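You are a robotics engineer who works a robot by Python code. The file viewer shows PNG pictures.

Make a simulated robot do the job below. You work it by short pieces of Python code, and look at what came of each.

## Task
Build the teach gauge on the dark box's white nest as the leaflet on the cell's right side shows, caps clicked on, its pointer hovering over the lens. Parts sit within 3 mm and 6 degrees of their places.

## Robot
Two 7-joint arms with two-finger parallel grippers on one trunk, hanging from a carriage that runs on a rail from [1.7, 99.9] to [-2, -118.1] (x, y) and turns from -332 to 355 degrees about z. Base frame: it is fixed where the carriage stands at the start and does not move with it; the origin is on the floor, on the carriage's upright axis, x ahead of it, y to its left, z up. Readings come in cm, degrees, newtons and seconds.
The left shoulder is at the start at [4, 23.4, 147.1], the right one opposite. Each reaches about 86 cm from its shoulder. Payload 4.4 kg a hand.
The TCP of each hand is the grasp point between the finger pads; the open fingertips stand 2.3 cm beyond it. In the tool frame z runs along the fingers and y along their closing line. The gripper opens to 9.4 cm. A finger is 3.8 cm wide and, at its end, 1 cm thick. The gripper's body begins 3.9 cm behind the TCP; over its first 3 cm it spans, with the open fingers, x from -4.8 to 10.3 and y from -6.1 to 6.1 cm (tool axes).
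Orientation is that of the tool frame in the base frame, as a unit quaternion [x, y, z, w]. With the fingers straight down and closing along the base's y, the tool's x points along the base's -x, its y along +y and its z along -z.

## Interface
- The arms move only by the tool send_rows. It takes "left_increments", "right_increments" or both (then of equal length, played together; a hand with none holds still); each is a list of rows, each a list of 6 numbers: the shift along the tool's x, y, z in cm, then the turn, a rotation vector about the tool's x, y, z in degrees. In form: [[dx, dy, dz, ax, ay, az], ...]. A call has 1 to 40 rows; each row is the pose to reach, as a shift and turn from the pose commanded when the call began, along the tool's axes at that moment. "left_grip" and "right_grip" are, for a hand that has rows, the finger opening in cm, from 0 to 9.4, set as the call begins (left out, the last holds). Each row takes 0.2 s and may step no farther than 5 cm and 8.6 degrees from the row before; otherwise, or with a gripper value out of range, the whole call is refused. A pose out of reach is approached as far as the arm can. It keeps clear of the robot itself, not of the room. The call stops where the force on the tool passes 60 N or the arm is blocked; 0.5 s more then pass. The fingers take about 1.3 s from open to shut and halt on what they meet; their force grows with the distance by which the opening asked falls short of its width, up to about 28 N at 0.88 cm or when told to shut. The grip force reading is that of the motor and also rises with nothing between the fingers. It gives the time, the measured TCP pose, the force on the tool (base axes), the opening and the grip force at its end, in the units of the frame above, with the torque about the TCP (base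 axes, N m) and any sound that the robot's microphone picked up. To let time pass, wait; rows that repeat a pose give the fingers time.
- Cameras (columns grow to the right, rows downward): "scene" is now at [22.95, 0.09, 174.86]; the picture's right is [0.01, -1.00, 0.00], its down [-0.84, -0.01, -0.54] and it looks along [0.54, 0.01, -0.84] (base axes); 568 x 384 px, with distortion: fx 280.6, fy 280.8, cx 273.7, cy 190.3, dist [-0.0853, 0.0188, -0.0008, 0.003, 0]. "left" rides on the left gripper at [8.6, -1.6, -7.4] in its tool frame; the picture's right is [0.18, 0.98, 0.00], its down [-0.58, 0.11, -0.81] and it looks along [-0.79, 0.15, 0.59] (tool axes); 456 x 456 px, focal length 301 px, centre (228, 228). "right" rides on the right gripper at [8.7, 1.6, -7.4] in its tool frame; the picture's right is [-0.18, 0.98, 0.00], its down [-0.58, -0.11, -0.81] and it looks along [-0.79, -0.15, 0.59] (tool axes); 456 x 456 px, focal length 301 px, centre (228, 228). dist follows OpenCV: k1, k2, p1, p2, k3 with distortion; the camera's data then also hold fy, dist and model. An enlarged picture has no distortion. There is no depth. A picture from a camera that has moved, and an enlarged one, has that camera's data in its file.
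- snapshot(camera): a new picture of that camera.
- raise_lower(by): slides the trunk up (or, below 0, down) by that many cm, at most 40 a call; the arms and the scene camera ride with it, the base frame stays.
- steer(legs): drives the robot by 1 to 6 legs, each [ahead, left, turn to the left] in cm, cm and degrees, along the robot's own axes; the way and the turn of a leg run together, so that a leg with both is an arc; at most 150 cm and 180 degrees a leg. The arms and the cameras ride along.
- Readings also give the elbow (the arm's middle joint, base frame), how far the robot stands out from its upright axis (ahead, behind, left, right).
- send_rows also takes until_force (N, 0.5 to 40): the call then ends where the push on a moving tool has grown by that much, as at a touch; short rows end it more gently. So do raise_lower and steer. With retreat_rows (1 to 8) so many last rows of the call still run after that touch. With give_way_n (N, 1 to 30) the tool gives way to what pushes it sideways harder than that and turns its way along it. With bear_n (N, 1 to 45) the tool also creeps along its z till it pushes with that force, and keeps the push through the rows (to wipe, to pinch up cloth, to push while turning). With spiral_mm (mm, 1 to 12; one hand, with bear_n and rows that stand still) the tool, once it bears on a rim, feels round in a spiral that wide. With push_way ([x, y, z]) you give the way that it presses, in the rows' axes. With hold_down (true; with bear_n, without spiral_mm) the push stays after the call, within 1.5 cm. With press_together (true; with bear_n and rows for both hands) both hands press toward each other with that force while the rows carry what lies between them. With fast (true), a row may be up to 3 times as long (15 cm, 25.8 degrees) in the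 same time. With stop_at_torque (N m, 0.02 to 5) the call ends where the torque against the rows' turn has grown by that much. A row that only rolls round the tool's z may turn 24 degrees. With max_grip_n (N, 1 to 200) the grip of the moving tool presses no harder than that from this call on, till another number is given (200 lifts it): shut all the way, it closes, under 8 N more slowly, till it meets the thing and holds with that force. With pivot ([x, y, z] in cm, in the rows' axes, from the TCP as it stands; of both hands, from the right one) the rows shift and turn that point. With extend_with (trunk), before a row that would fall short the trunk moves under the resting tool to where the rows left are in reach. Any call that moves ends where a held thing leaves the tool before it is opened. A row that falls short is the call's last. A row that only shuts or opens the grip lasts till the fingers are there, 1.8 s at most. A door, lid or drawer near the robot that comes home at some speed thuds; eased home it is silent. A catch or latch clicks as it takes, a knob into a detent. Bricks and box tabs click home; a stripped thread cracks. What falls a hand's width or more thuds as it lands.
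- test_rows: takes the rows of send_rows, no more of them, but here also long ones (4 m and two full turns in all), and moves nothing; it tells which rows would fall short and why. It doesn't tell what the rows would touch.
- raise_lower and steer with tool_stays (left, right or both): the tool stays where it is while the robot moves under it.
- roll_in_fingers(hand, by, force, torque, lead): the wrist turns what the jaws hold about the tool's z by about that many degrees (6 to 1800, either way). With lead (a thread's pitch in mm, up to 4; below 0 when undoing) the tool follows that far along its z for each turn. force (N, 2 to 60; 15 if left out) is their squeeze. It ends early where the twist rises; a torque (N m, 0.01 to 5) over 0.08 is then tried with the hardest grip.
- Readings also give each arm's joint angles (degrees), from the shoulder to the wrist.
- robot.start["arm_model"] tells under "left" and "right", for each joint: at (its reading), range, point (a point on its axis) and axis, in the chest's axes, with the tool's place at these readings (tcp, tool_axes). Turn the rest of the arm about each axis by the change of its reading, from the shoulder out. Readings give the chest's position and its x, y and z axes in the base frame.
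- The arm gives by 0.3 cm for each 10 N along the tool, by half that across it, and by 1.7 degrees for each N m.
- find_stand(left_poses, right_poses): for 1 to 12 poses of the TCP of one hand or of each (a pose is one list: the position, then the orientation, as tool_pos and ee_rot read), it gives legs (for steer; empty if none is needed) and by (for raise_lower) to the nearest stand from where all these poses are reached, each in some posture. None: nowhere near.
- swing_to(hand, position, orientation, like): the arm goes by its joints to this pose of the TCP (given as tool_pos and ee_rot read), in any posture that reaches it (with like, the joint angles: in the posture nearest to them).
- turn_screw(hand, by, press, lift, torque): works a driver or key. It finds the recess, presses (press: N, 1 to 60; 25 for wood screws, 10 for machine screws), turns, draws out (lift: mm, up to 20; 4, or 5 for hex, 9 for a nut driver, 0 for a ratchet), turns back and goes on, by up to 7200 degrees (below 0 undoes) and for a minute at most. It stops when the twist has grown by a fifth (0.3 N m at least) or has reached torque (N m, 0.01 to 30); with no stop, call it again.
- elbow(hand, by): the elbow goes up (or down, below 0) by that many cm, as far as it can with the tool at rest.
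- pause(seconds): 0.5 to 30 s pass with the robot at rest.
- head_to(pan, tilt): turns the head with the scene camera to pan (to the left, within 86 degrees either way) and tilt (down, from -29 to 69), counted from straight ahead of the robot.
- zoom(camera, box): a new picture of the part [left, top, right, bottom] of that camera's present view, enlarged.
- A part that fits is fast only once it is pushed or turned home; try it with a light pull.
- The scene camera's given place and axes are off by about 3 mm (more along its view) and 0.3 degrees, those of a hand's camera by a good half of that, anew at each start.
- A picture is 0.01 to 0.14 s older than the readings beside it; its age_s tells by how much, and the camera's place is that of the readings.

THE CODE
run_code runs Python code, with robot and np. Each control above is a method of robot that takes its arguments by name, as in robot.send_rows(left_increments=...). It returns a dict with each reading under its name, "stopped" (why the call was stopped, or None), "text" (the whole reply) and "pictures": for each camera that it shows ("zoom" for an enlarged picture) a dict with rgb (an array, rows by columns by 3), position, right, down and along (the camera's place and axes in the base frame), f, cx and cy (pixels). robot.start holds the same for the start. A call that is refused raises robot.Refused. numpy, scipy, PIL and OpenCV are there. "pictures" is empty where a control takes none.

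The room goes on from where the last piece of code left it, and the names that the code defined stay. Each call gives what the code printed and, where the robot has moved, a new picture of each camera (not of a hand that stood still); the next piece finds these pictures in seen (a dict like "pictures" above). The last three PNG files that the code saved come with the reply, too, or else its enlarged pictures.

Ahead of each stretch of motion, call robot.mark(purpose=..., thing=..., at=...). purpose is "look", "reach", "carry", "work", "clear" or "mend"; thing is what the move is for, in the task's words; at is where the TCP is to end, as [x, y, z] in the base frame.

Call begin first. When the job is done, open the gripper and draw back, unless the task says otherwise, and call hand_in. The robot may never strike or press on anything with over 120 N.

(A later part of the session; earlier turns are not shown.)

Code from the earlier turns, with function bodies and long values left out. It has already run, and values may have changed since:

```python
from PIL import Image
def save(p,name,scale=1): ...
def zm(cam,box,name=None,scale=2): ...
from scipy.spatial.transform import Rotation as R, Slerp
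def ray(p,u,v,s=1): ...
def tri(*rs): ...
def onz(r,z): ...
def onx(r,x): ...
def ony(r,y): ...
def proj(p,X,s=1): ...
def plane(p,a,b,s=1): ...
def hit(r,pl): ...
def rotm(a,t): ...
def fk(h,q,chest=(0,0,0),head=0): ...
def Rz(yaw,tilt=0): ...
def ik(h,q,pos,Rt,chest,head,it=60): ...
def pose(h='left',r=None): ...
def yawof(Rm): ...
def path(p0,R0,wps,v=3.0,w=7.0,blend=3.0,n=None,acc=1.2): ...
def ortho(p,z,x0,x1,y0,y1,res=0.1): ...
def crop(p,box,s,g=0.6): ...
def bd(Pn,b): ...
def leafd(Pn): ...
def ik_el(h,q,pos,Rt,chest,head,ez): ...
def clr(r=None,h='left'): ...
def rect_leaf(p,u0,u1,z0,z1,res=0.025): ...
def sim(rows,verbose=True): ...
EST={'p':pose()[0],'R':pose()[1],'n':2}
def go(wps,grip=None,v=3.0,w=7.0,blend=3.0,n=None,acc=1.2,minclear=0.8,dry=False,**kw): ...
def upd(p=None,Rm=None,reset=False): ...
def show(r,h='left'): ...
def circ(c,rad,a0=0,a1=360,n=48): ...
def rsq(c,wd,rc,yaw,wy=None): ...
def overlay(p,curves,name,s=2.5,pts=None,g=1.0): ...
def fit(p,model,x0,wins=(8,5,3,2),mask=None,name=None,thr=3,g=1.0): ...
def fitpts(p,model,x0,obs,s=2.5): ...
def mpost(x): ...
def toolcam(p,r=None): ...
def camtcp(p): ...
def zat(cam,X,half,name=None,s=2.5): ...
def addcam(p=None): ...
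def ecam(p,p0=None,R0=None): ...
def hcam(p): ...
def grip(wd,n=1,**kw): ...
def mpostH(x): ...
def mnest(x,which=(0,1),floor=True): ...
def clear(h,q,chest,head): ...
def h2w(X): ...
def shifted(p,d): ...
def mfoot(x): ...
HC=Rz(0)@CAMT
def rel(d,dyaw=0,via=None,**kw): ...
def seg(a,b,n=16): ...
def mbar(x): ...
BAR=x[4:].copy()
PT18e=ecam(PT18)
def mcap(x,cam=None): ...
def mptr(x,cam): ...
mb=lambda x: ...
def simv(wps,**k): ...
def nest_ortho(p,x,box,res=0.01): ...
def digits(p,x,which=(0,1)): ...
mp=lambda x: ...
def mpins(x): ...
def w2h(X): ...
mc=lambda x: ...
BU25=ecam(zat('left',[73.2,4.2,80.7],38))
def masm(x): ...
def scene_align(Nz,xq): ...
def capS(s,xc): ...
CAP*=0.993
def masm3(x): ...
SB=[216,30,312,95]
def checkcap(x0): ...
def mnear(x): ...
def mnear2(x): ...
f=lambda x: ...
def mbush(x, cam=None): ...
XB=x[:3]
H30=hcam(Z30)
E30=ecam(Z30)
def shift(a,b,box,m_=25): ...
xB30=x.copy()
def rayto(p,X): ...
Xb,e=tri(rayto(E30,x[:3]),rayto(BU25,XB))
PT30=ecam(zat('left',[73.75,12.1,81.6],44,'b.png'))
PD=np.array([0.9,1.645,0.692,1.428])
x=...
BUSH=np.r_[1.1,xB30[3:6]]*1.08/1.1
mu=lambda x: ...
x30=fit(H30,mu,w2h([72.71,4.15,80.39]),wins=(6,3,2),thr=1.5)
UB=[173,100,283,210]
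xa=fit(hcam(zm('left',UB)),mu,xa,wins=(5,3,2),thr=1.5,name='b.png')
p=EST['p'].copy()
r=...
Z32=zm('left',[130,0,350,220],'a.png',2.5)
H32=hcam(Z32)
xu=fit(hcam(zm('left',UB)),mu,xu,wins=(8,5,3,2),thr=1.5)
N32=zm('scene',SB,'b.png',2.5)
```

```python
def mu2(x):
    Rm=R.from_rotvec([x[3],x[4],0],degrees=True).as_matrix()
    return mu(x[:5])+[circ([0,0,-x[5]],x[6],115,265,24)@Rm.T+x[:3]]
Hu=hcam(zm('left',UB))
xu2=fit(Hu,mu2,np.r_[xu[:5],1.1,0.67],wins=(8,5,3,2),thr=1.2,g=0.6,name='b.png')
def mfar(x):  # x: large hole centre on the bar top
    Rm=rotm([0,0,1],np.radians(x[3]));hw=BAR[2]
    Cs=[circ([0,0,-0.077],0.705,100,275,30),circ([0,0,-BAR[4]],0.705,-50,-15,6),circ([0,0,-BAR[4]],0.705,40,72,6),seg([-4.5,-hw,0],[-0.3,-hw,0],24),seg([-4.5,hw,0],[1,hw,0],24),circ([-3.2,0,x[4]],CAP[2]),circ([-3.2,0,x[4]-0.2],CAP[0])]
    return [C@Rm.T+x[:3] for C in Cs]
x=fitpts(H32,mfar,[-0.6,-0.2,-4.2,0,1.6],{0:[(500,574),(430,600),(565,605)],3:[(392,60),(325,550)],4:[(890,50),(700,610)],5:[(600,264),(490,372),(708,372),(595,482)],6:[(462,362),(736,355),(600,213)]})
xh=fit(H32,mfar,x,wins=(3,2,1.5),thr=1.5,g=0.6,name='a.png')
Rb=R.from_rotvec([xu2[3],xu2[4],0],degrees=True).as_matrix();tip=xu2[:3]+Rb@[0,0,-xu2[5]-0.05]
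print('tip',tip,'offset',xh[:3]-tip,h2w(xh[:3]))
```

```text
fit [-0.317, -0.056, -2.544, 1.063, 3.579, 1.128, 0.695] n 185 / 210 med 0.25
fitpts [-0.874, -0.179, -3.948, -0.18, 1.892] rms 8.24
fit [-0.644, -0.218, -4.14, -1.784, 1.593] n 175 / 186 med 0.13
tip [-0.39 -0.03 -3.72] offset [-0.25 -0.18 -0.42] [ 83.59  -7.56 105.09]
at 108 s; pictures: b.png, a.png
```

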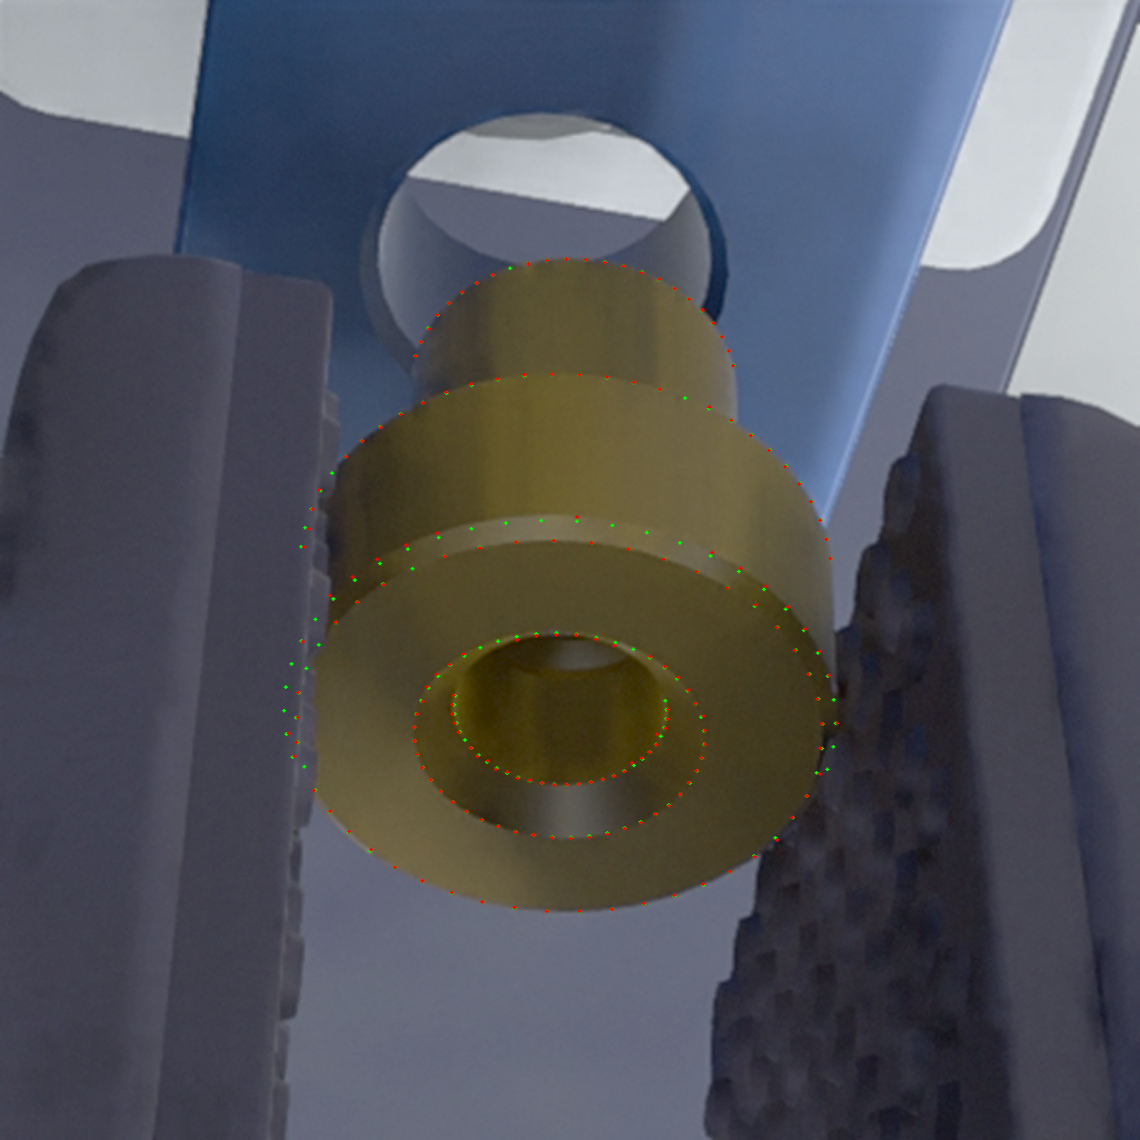

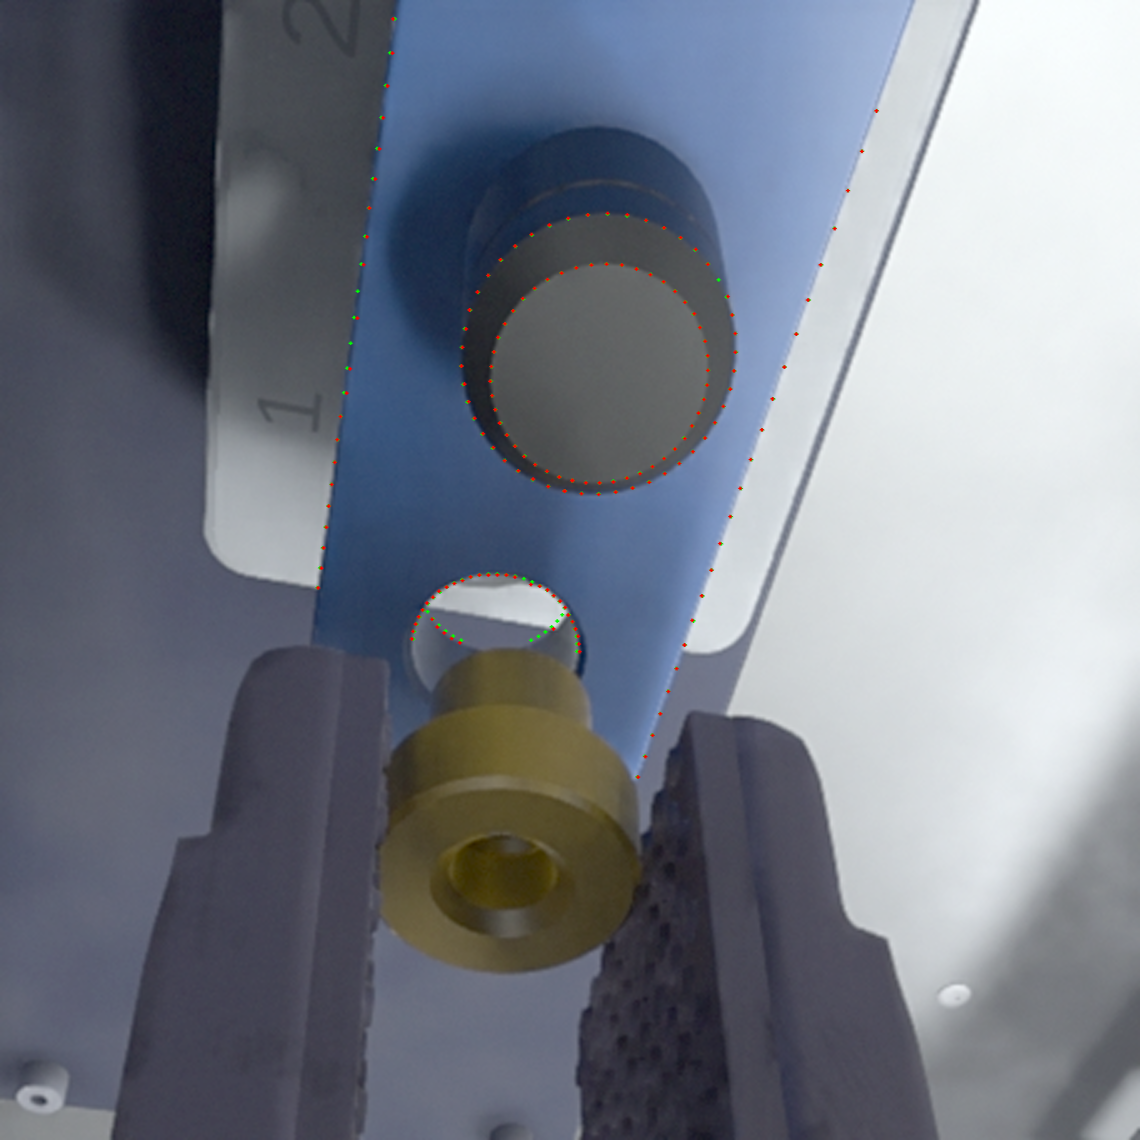

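```python
def hR(): return EST['R']@Rz(0).T
Rn=hR()@R.from_rotvec([-0.8,-3.2,0],degrees=True).as_matrix()
pn=h2w(xh[:3])+[0,0,0.2]-Rn@tip
r=go([(pn,Rn@Rz(0))],n=4,v=1,acc=0.5)
def wc(p): return ecam(p,np.zeros(3),EST['R'])   # world axes, origin at TCP
H33=wc(zm('left',[130,0,350,220]))
xu2=fit(hcam(zm('left',UB)),mu2,xu2,wins=(4,2),thr=1.2,g=0.6)
Rb=R.from_rotvec([xu2[3],xu2[4],0],degrees=True).as_matrix();tip=xu2[:3]+Rb@[0,0,-1.18];tw=hR()@tip
xh2=fit(H33,lambda x:mfar(np.r_[x,xh[4]])[3:],np.r_[tw-[0,0,0.2],-2.8],wins=(10,6,3,1.5),thr=1.5,g=0.6)
overlay(H33,mfar(np.r_[xh2,xh[4]]),'a.png',g=0.6)
print('offset',xh2[:3]-tw)
zm('scene',SB,'b.png',2.5);
```

```text
sim 4 rows; end q [ 45. 105. -39.  57.  95. -98.  16.] elb [ 51.8  -0.7 118.2] err 0.00 {'beam': 1.2, 'glass': 7.2, 'post': 12.4}
t 109.4 stop None | pos [ 83.93  -7.51 109.06] yaw -0.6 lean [ 3.2  -0.59] w 2.1 gf 16.4 F [0.5, -0.2, 0.4] M [-0.02, -0.01, 0.02] 
    q [55.9, 101.5, -40.7, 56.7, 86.4, -103.5, 16.9] elb [52.14, -0.95, 115.89] chest [-0.46, -30.41, 111.01]
    est [ 83.82  -7.48 109.03] {'beam': 3.4, 'glass': 9.5, 'post': 12.8}
fit [-0.312, -0.055, -2.548, 1.075, 3.556, 1.134, 0.692] n 190 / 210 med 0.23
fit [-0.127, -0.089, -4.019, -3.669] n 129 / 144 med 0.13
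offset [ 0.05 -0.01 -0.28]
at 109 s; pictures: scene, left, a.png, b.png
```

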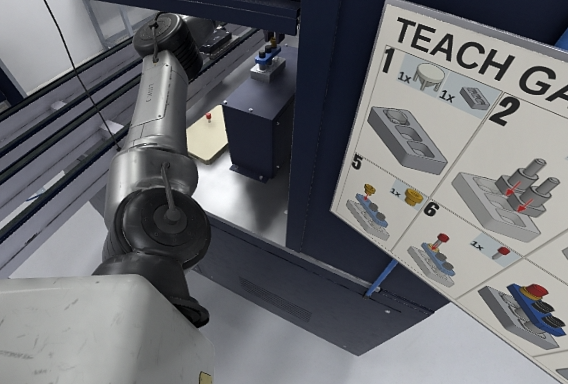

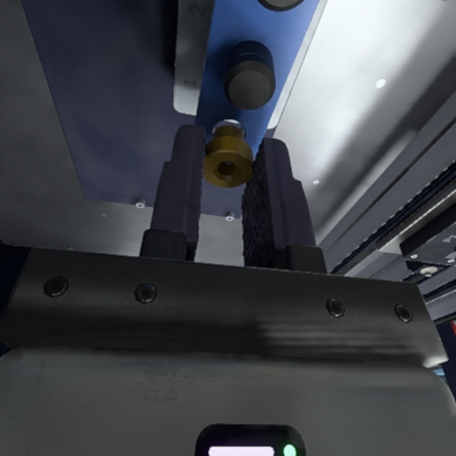

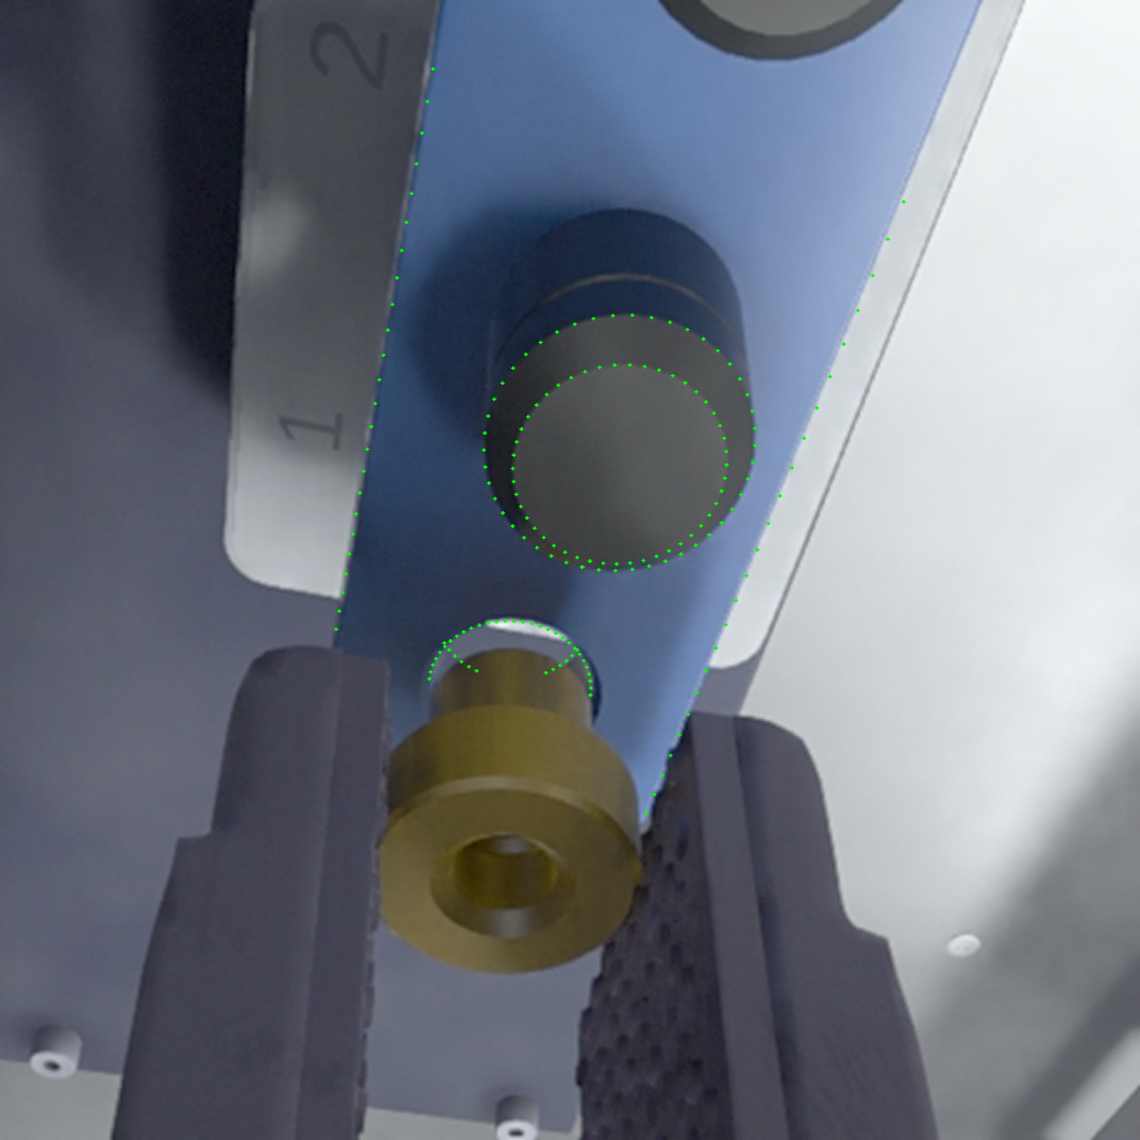

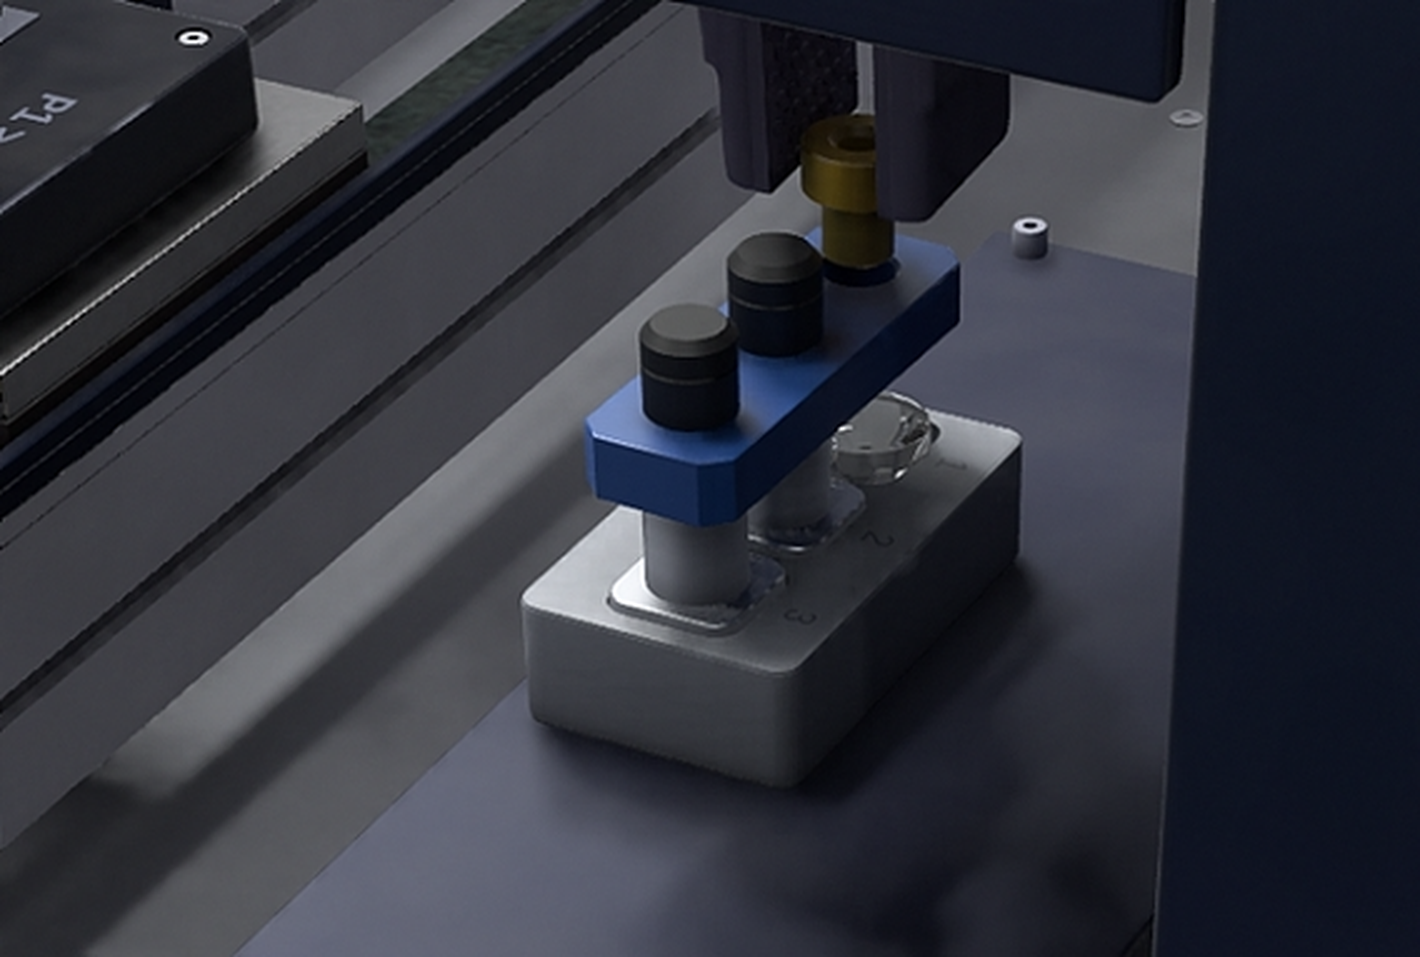

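```python
def nest_off(Hh,xh_):
    u=rotm([0,0,1],np.radians(-1.2))[:,0]
    return digits(Hh,np.r_[xh_[:3]-3.2*u-[0,0,3.4],-1.2],which=(1,))
print('nest - bar hole',nest_off(H33,xh2))
def relw(d,via=None,**kw):
    return go([(EST['p']+np.array(v_),EST['R']) for v_ in (via or [])+[d]],**kw)
z0=EST['p'][2]
r=relw([0.02,0.03,-1.44],via=[[0.02,0.0,-0.15]],v=0.2,acc=0.2,blend=0.02,until_force=2.5)
H34=wc(zm('left',[130,0,350,220]))
xu3=fit(hcam(zm('left',UB)),mu,xu2[:5],wins=(6,4,2),thr=1.2,g=0.6)
fw=hR()@xu3[:3]
xh3=fit(H34,lambda x:[c[:18] if i<2 else c for i,c in enumerate(mfar(np.r_[x,xh[4]])[3:])],np.r_[fw-[0,0,0.03],-3],wins=(10,6,3,1.5),thr=1.5,g=0.6,name='a.png')
print('offset',xh3[:3]-fw,'nest - bar hole',nest_off(H34,xh3))
zm('scene',SB,'b.png',2.5);
```

```text
nest - bar hole [[-0.01  0.16  0.2 ]]
sim 8 rows; end q [  57.  103.  -46.   58.   89. -100.   18.] elb [ 52.   -0.4 116.2] err 0.00 {'beam': 3.2, 'glass': 9.2, 'post': 12.9}
t 110.8 stop stopped in row 5 (left hand): the force on the tool changed by as much as was asked; the commanded pose now lies on the row's line, as far along as the tool got | pos [ 83.8   -7.55 108.63] yaw -0.6 lean [ 3.2  -0.59] w 2.1 gf 16.5 F [-0.7, -0.4, 0.5] M [-0.02, 0.02, 0.01] 
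    q [56.2, 101.8, -42.1, 57.2, 87.3, -102.7, 17.1] elb [52.1, -0.56, 116.18] chest [-0.45, -30.41, 111.01]
    {'stopped in row 5 (left hand)': "the force on the tool changed by as much as was asked; the commanded pose now lies on the row's line, as far along as the tool got"}
    est [ 83.8   -7.55 108.63] {'beam': 3.3, 'glass': 9.4, 'post': 12.9}
fit [-0.313, -0.058, -2.546, 0.996, 3.54] n 167 / 186 med 0.38
fit [-0.166, -0.032, -2.721, -2.066] n 51 / 132 med 0.53
offset [ 0.    0.05 -0.16] nest - bar hole [[-0.28  0.17  0.49]]
at 111 s; pictures: scene, left, a.png, b.png
```

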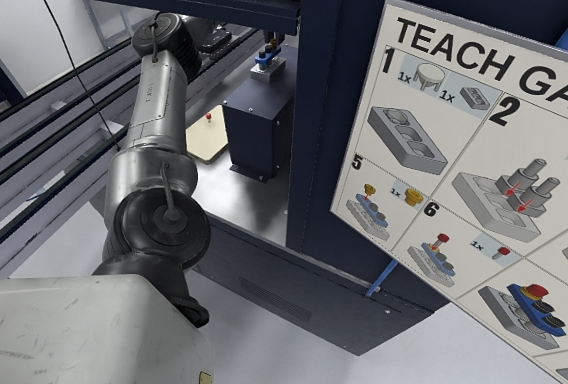

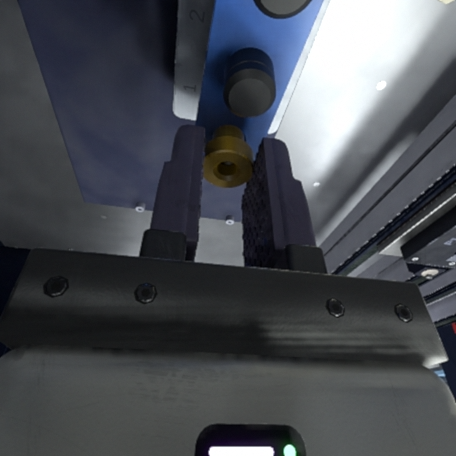

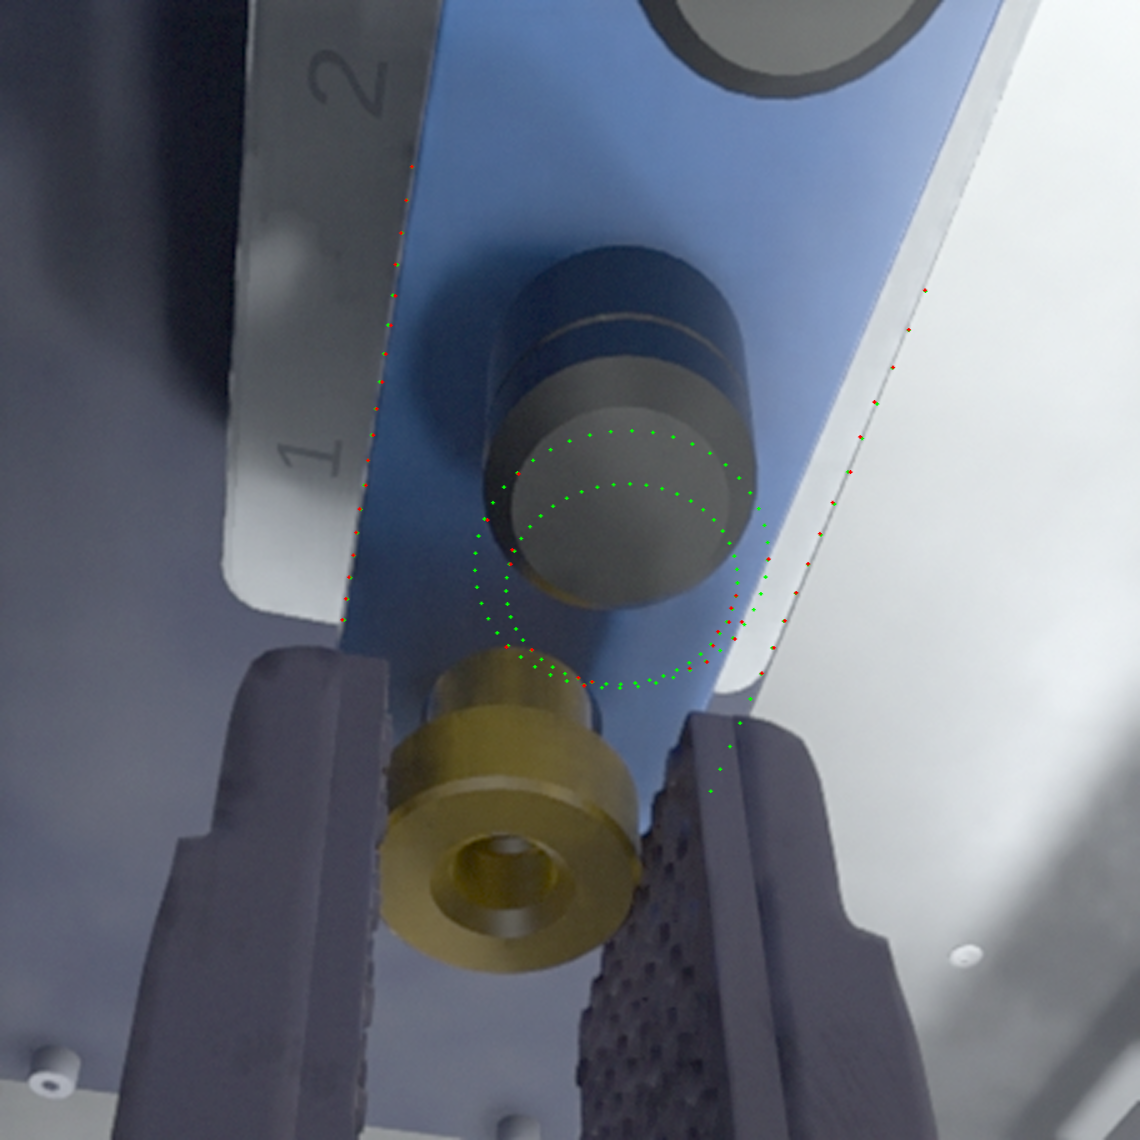

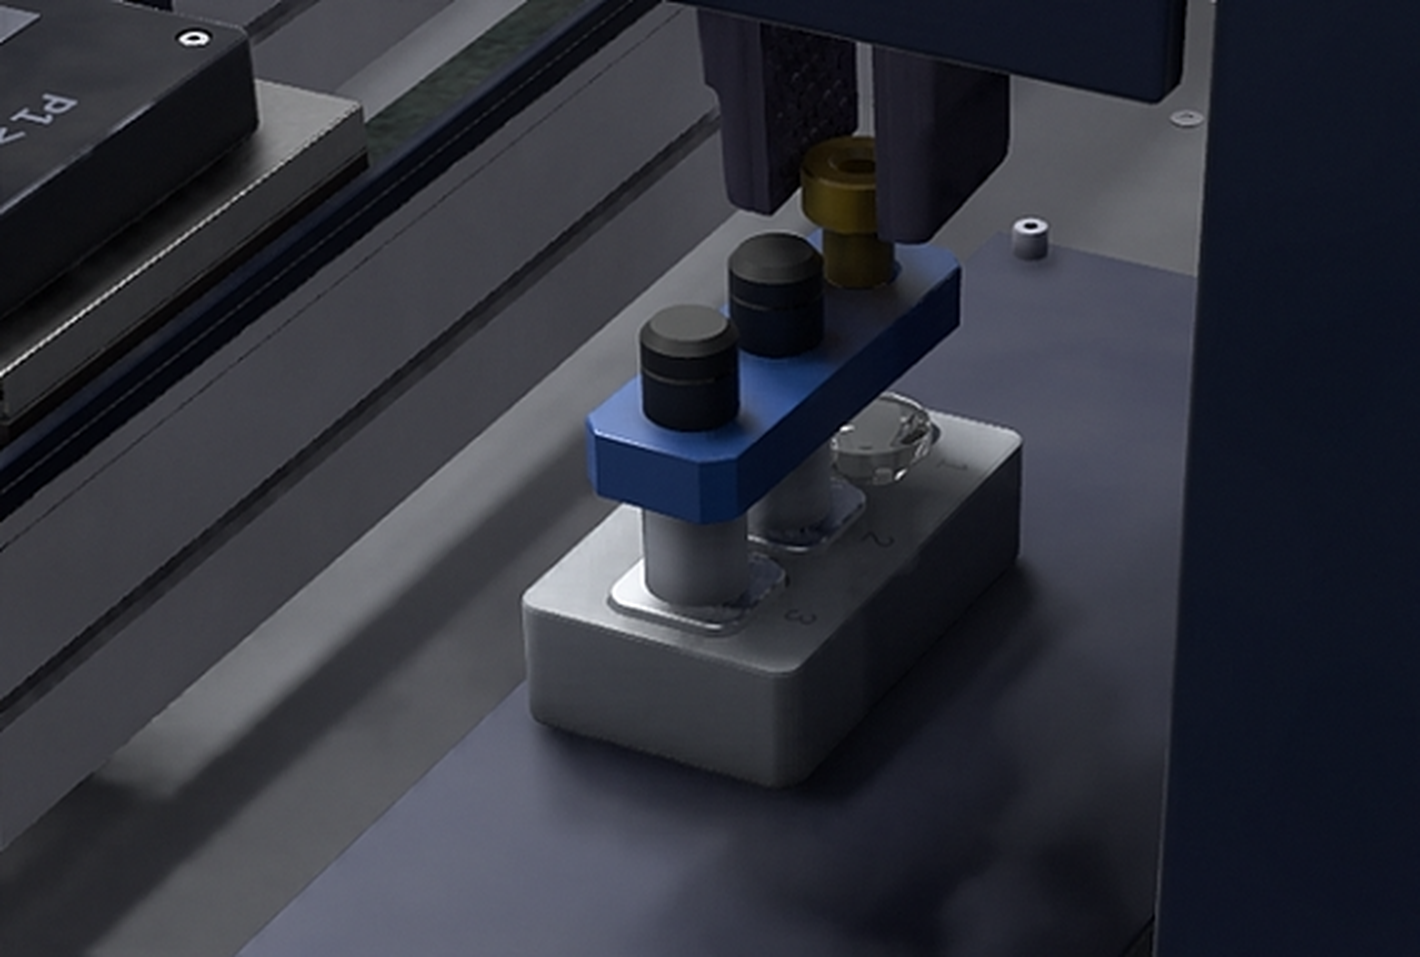

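```python
Z35=zm('left',[190,100,266,176]);H35=wc(Z35)
xh3=fit(H34,lambda x:mfar(np.r_[x,xh[4]])[3:],xh2+[0,0,0.4,0],wins=(8,5,3,1.5),thr=1.5,g=0.6)
tw=hR()@tip;print('offset',xh3[:3]-tw,'nest',nest_off(H34,xh3))
overlay(H35,[circ(xh3[:3],0.782),circ(xh3[:3]-[0,0,0.077],0.705)],'a.png',g=0.6)
overlay(H35,[],'b.png',g=0.5)
```

```text
fit [-0.064, -0.051, -3.674, -3.018] n 131 / 144 med 0.29
offset [0.11 0.02 0.07] nest [[0.01 0.16 0.71]]
at 111 s; pictures: a.png, b.png
```

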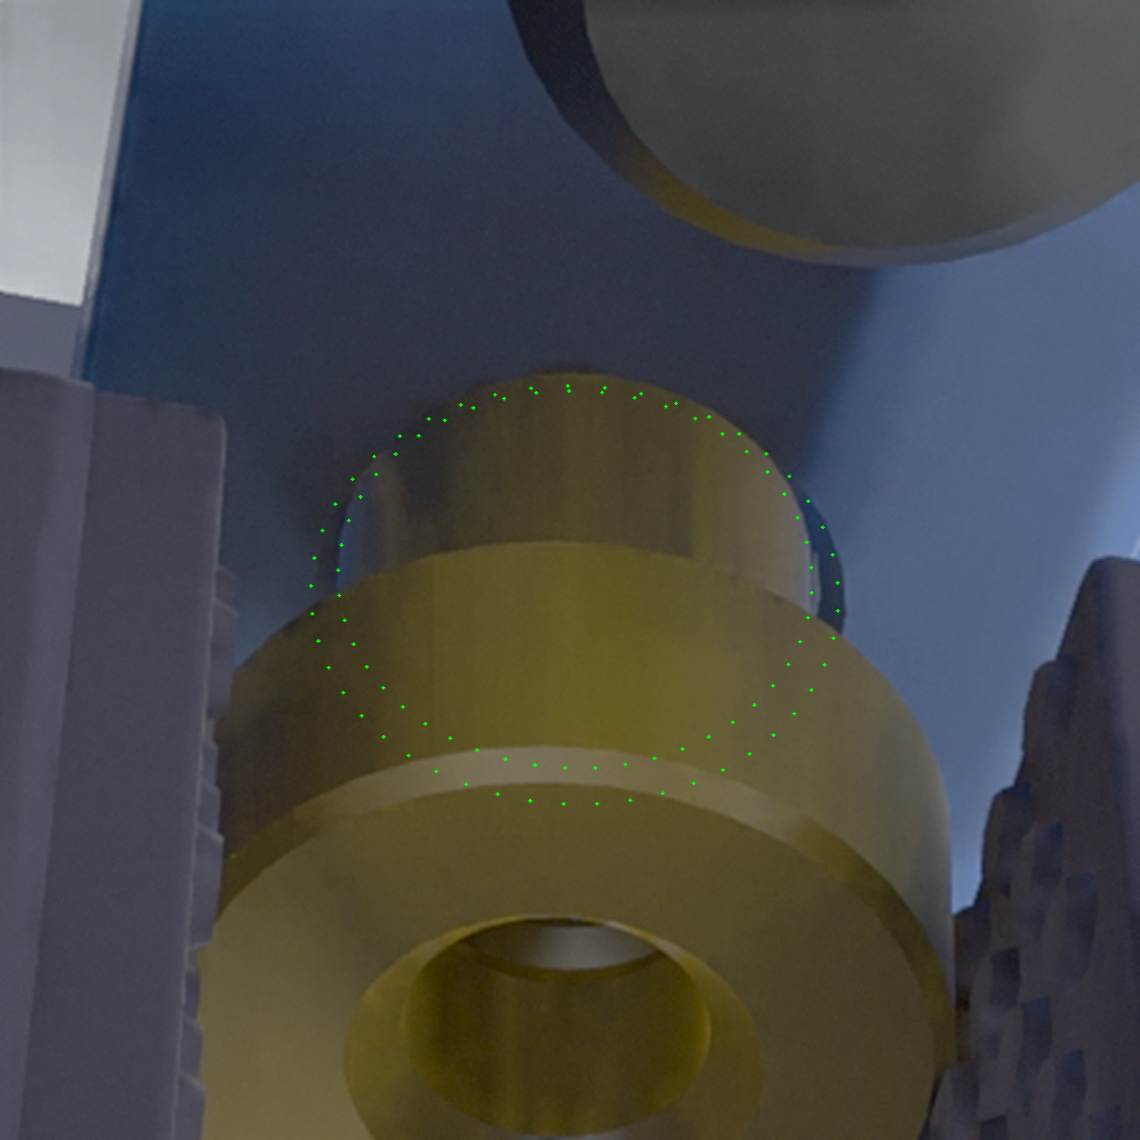

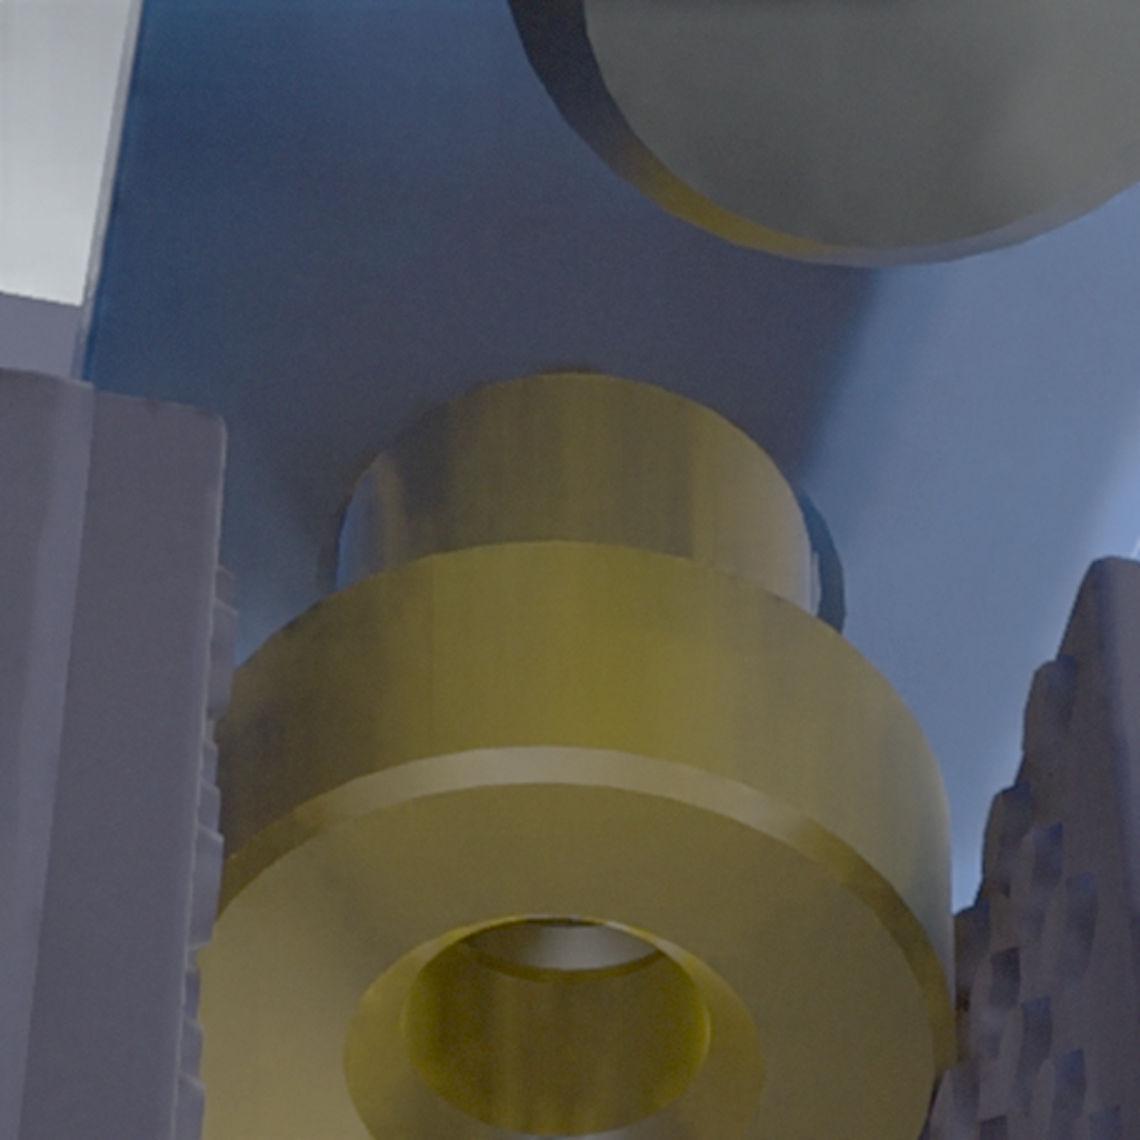

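```python
N34=zm('scene',SB)
def align_and_scale(Nz,O,Rh,hole,yaw,xu_,name):
    # O: TCP world, Rh: hand->world, hole: world offset from TCP
    u=rotm([0,0,1],np.radians(yaw))[:,0];Hc=O+hole
    base=[circ(Hc-3.2*u+[0,0,xh[4]],CAP[2]),circ(Hc-3.2*u+[0,0,xh[4]-0.2],CAP[0],110,305,30),circ(Hc-3.2*u+[0,0,xh[4]-CAP[1]],CAP[0],125,290,30),circ(Hc-6.4*u+[0,0,xh[4]],CAP[2]),circ(Hc,0.782,150,270,30)]
    c0=proj(Nz,Hc-3.2*u+[0,0,xh[4]],2.5);dist=(Hc-Nz['position'])@Nz['along'];d0=(np.array([775,249])-c0)/2.5/Nz['f']*dist
    d=fit(Nz,lambda d:[c+d[0]*Nz['right']+d[1]*Nz['down'] for c in base],d0,wins=(2,1.5,1.2),g=0.6,thr=2)
    Ns=shifted(Nz,-d[0]*Nz['right']-d[1]*Nz['down'])
    Rb=R.from_rotvec([xu_[3],xu_[4],0],degrees=True).as_matrix()
    loc=[circ([0,0,0.03],BUSH[0],125,220,24),seg(circ([0,0,0.1],BUSH[0],117,117,1)[0],circ([0,0,0.6],BUSH[0],117,117,1)[0],8),seg(circ([0,0,-0.5],xu_[6],117,117,1)[0],circ([0,0,-0.9],xu_[6],117,117,1)[0],6),circ([0,0,-xu_[5]],xu_[6],130,285,30),circ([0,0,BUSH[1]],BUSH[0]-0.05,20,110,16)]
    mm=lambda s:[O+(HC+(C@Rb.T+xu_[:3]-HC)*s[0])@Rh.T for C in loc]
    s=fit(Ns,mm,[1.0],wins=(3,2,1.5),g=0.6,thr=2)
    overlay(Ns,base+mm(s),name,s=10,g=0.6);Image.open(name).crop((2800,300,4000,1500)).save(name)
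    return s[0]
s1=align_and_scale(N32,np.array([84.24,-7.35,109.22]),rotm([0,0,1],np.radians(-1.05)),rotm([0,0,1],np.radians(-1.05))@xh[:3],xh[3]-1.05,xu2,'a.png')
s2=align_and_scale(N34,EST['p'],hR(),xh3[:3],xh3[3],xu2,'b.png')
for s in(s1,s2):print(s,xh3[:3]-hR()@(HC+(tip-HC)*s))
```

```text
fit [-0.289, 0.688] n 174 / 186 med 0.19
fit [0.995] n 82 / 84 med 0.39
fit [-0.383, 0.622] n 155 / 186 med 0.17
fit [0.995] n 70 / 84 med 0.32
0.9947803584331324 [0.16 0.02 0.01]
0.9947406780690243 [0.16 0.02 0.01]
at 111 s; pictures: a.png, b.png
```

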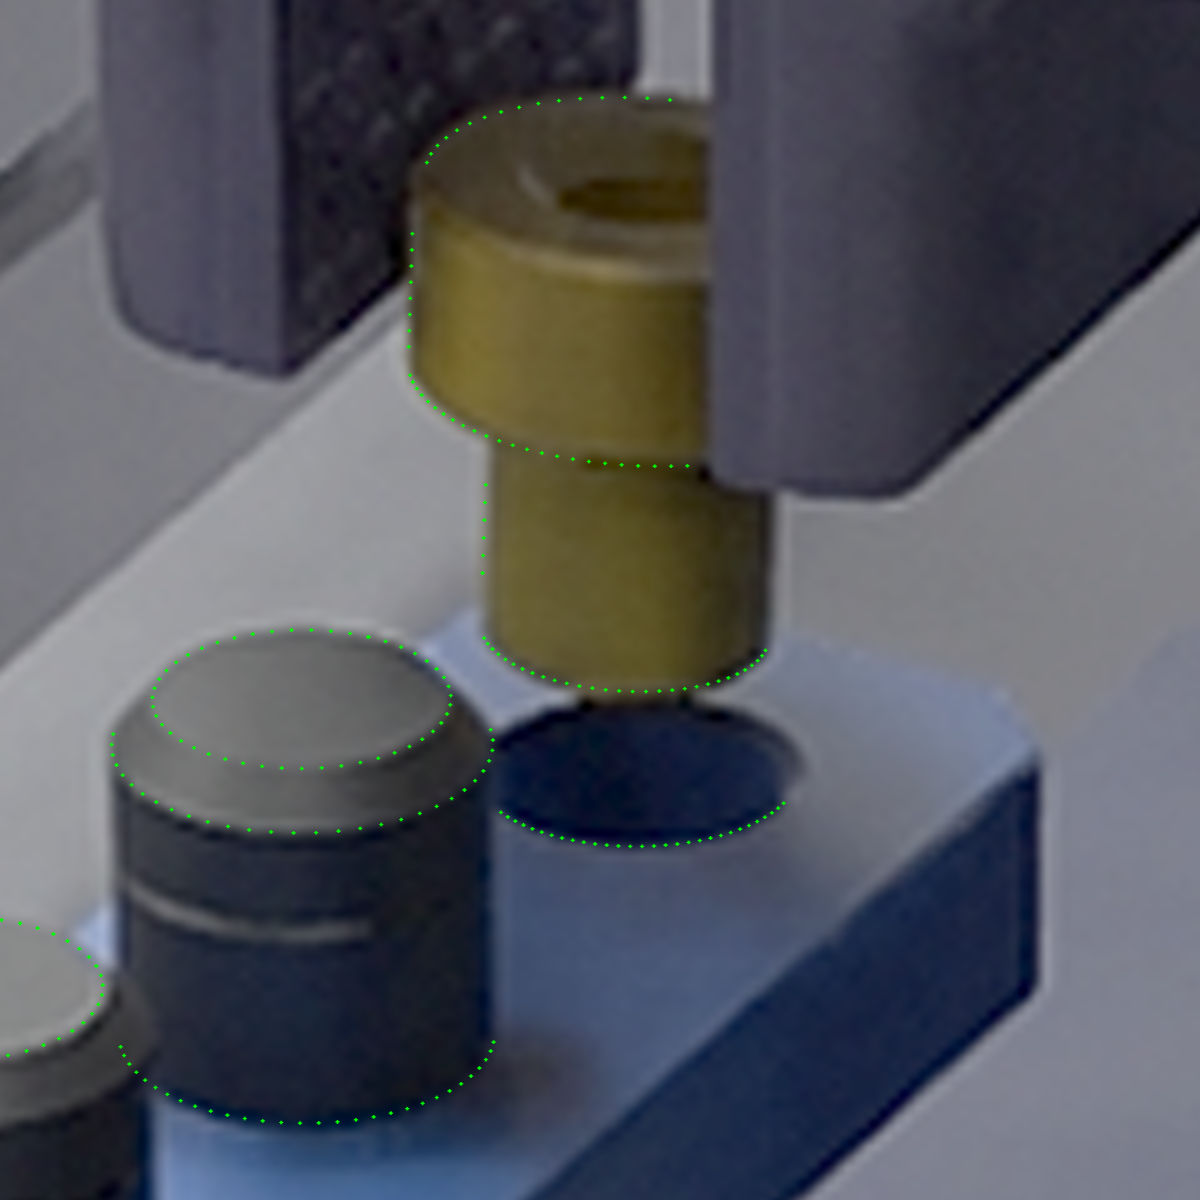

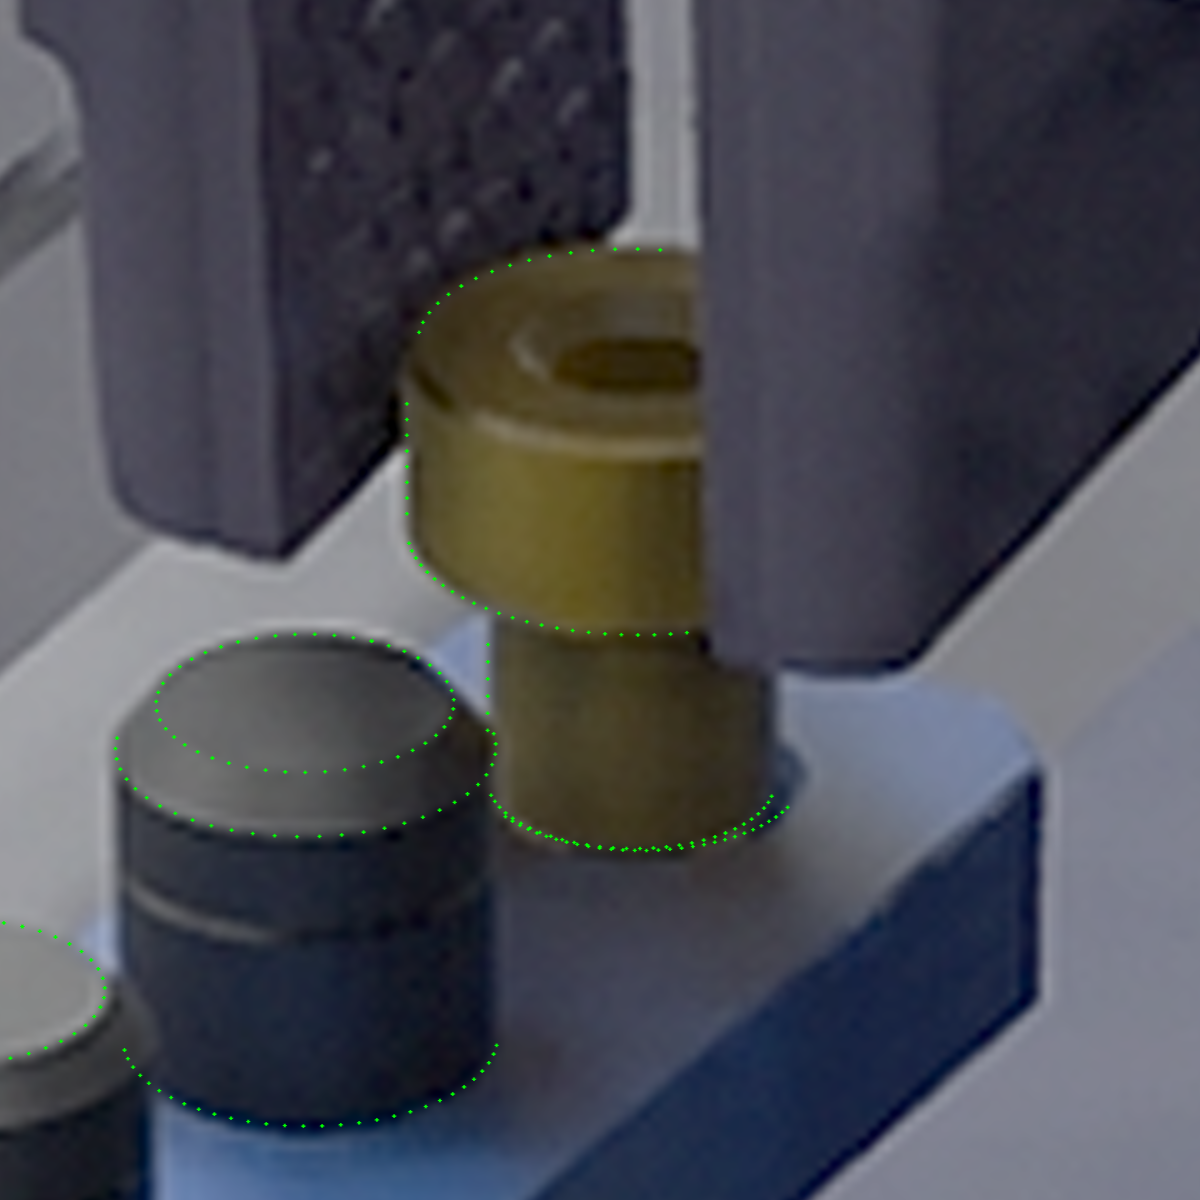

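```python
tipc=HC+(tip-HC)*0.995
r=relw([0.17,0.03,0.08],n=2)
H36=wc(zm('left',[130,0,350,220]))
xh4=fit(H36,lambda x:mfar(np.r_[x,xh[4]])[3:],xh3-[0.15,0.03,0.05,0],wins=(8,5,3,1.5),thr=1.5,g=0.6,name='a.png')
d=xh4[:3]-hR()@tipc;print('offset',d)
if np.linalg.norm(d[:2])<0.1:
    r=relw([d[0]+0.02,d[1]+0.06,d[2]-1.17],via=[[d[0]+0.02,d[1],-0.06]],v=0.18,acc=0.18,blend=0.01,until_force=2.5)
    zm('left',[130,0,350,220],'a.png',2.5)
    zm('scene',SB,'b.png',2.5)
```

```text
sim 2 rows; end q [  56.  102.  -42.   57.   87. -103.   17.] elb [ 52.3  -0.7 116.2] err 0.00 {'beam': 3.2, 'glass': 9.2, 'post': 12.9}
t 111.3 stop None | pos [ 84.    -7.43 108.66] yaw -0.6 lean [ 3.2  -0.59] w 2.1 gf 16.0 F [-0.2, 0.4, -0.6] M [0.0, 0.01, 0.0] 
    q [56.1, 101.7, -41.8, 56.7, 87.1, -102.8, 16.8] elb [52.43, -0.85, 115.58] chest [-0.46, -30.41, 111.01]
    est [ 83.98  -7.47 108.69] {'beam': 3.4, 'glass': 9.4, 'post': 12.8}
fit [-0.138, -0.115, -3.681, -2.967] n 129 / 144 med 0.14
offset [ 0.08 -0.04  0.01]
sim 7 rows; end q [  57.  103.  -46.   58.   89. -100.   17.] elb [ 52.1  -0.5 116.1] err 0.00 {'beam': 3.3, 'glass': 9.3, 'post': 12.9}
t 113.1 stop None | pos [ 83.97  -7.34 107.61] yaw -0.7 lean [ 3.2  -0.59] w 2.1 gf 16.6 F [0.1, -0.2, 0.8] M [0.07, 0.0, 0.02] 
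    q [56.7, 102.2, -44.9, 57.4, 88.8, -100.8, 17.0] elb [52.17, -0.57, 116.05] chest [-0.46, -30.41, 111.01]
    est [ 84.05  -7.42 107.55] {'beam': 3.4, 'glass': 9.4, 'post': 12.9}
at 113 s; pictures: scene, left, a.png, b.png
```

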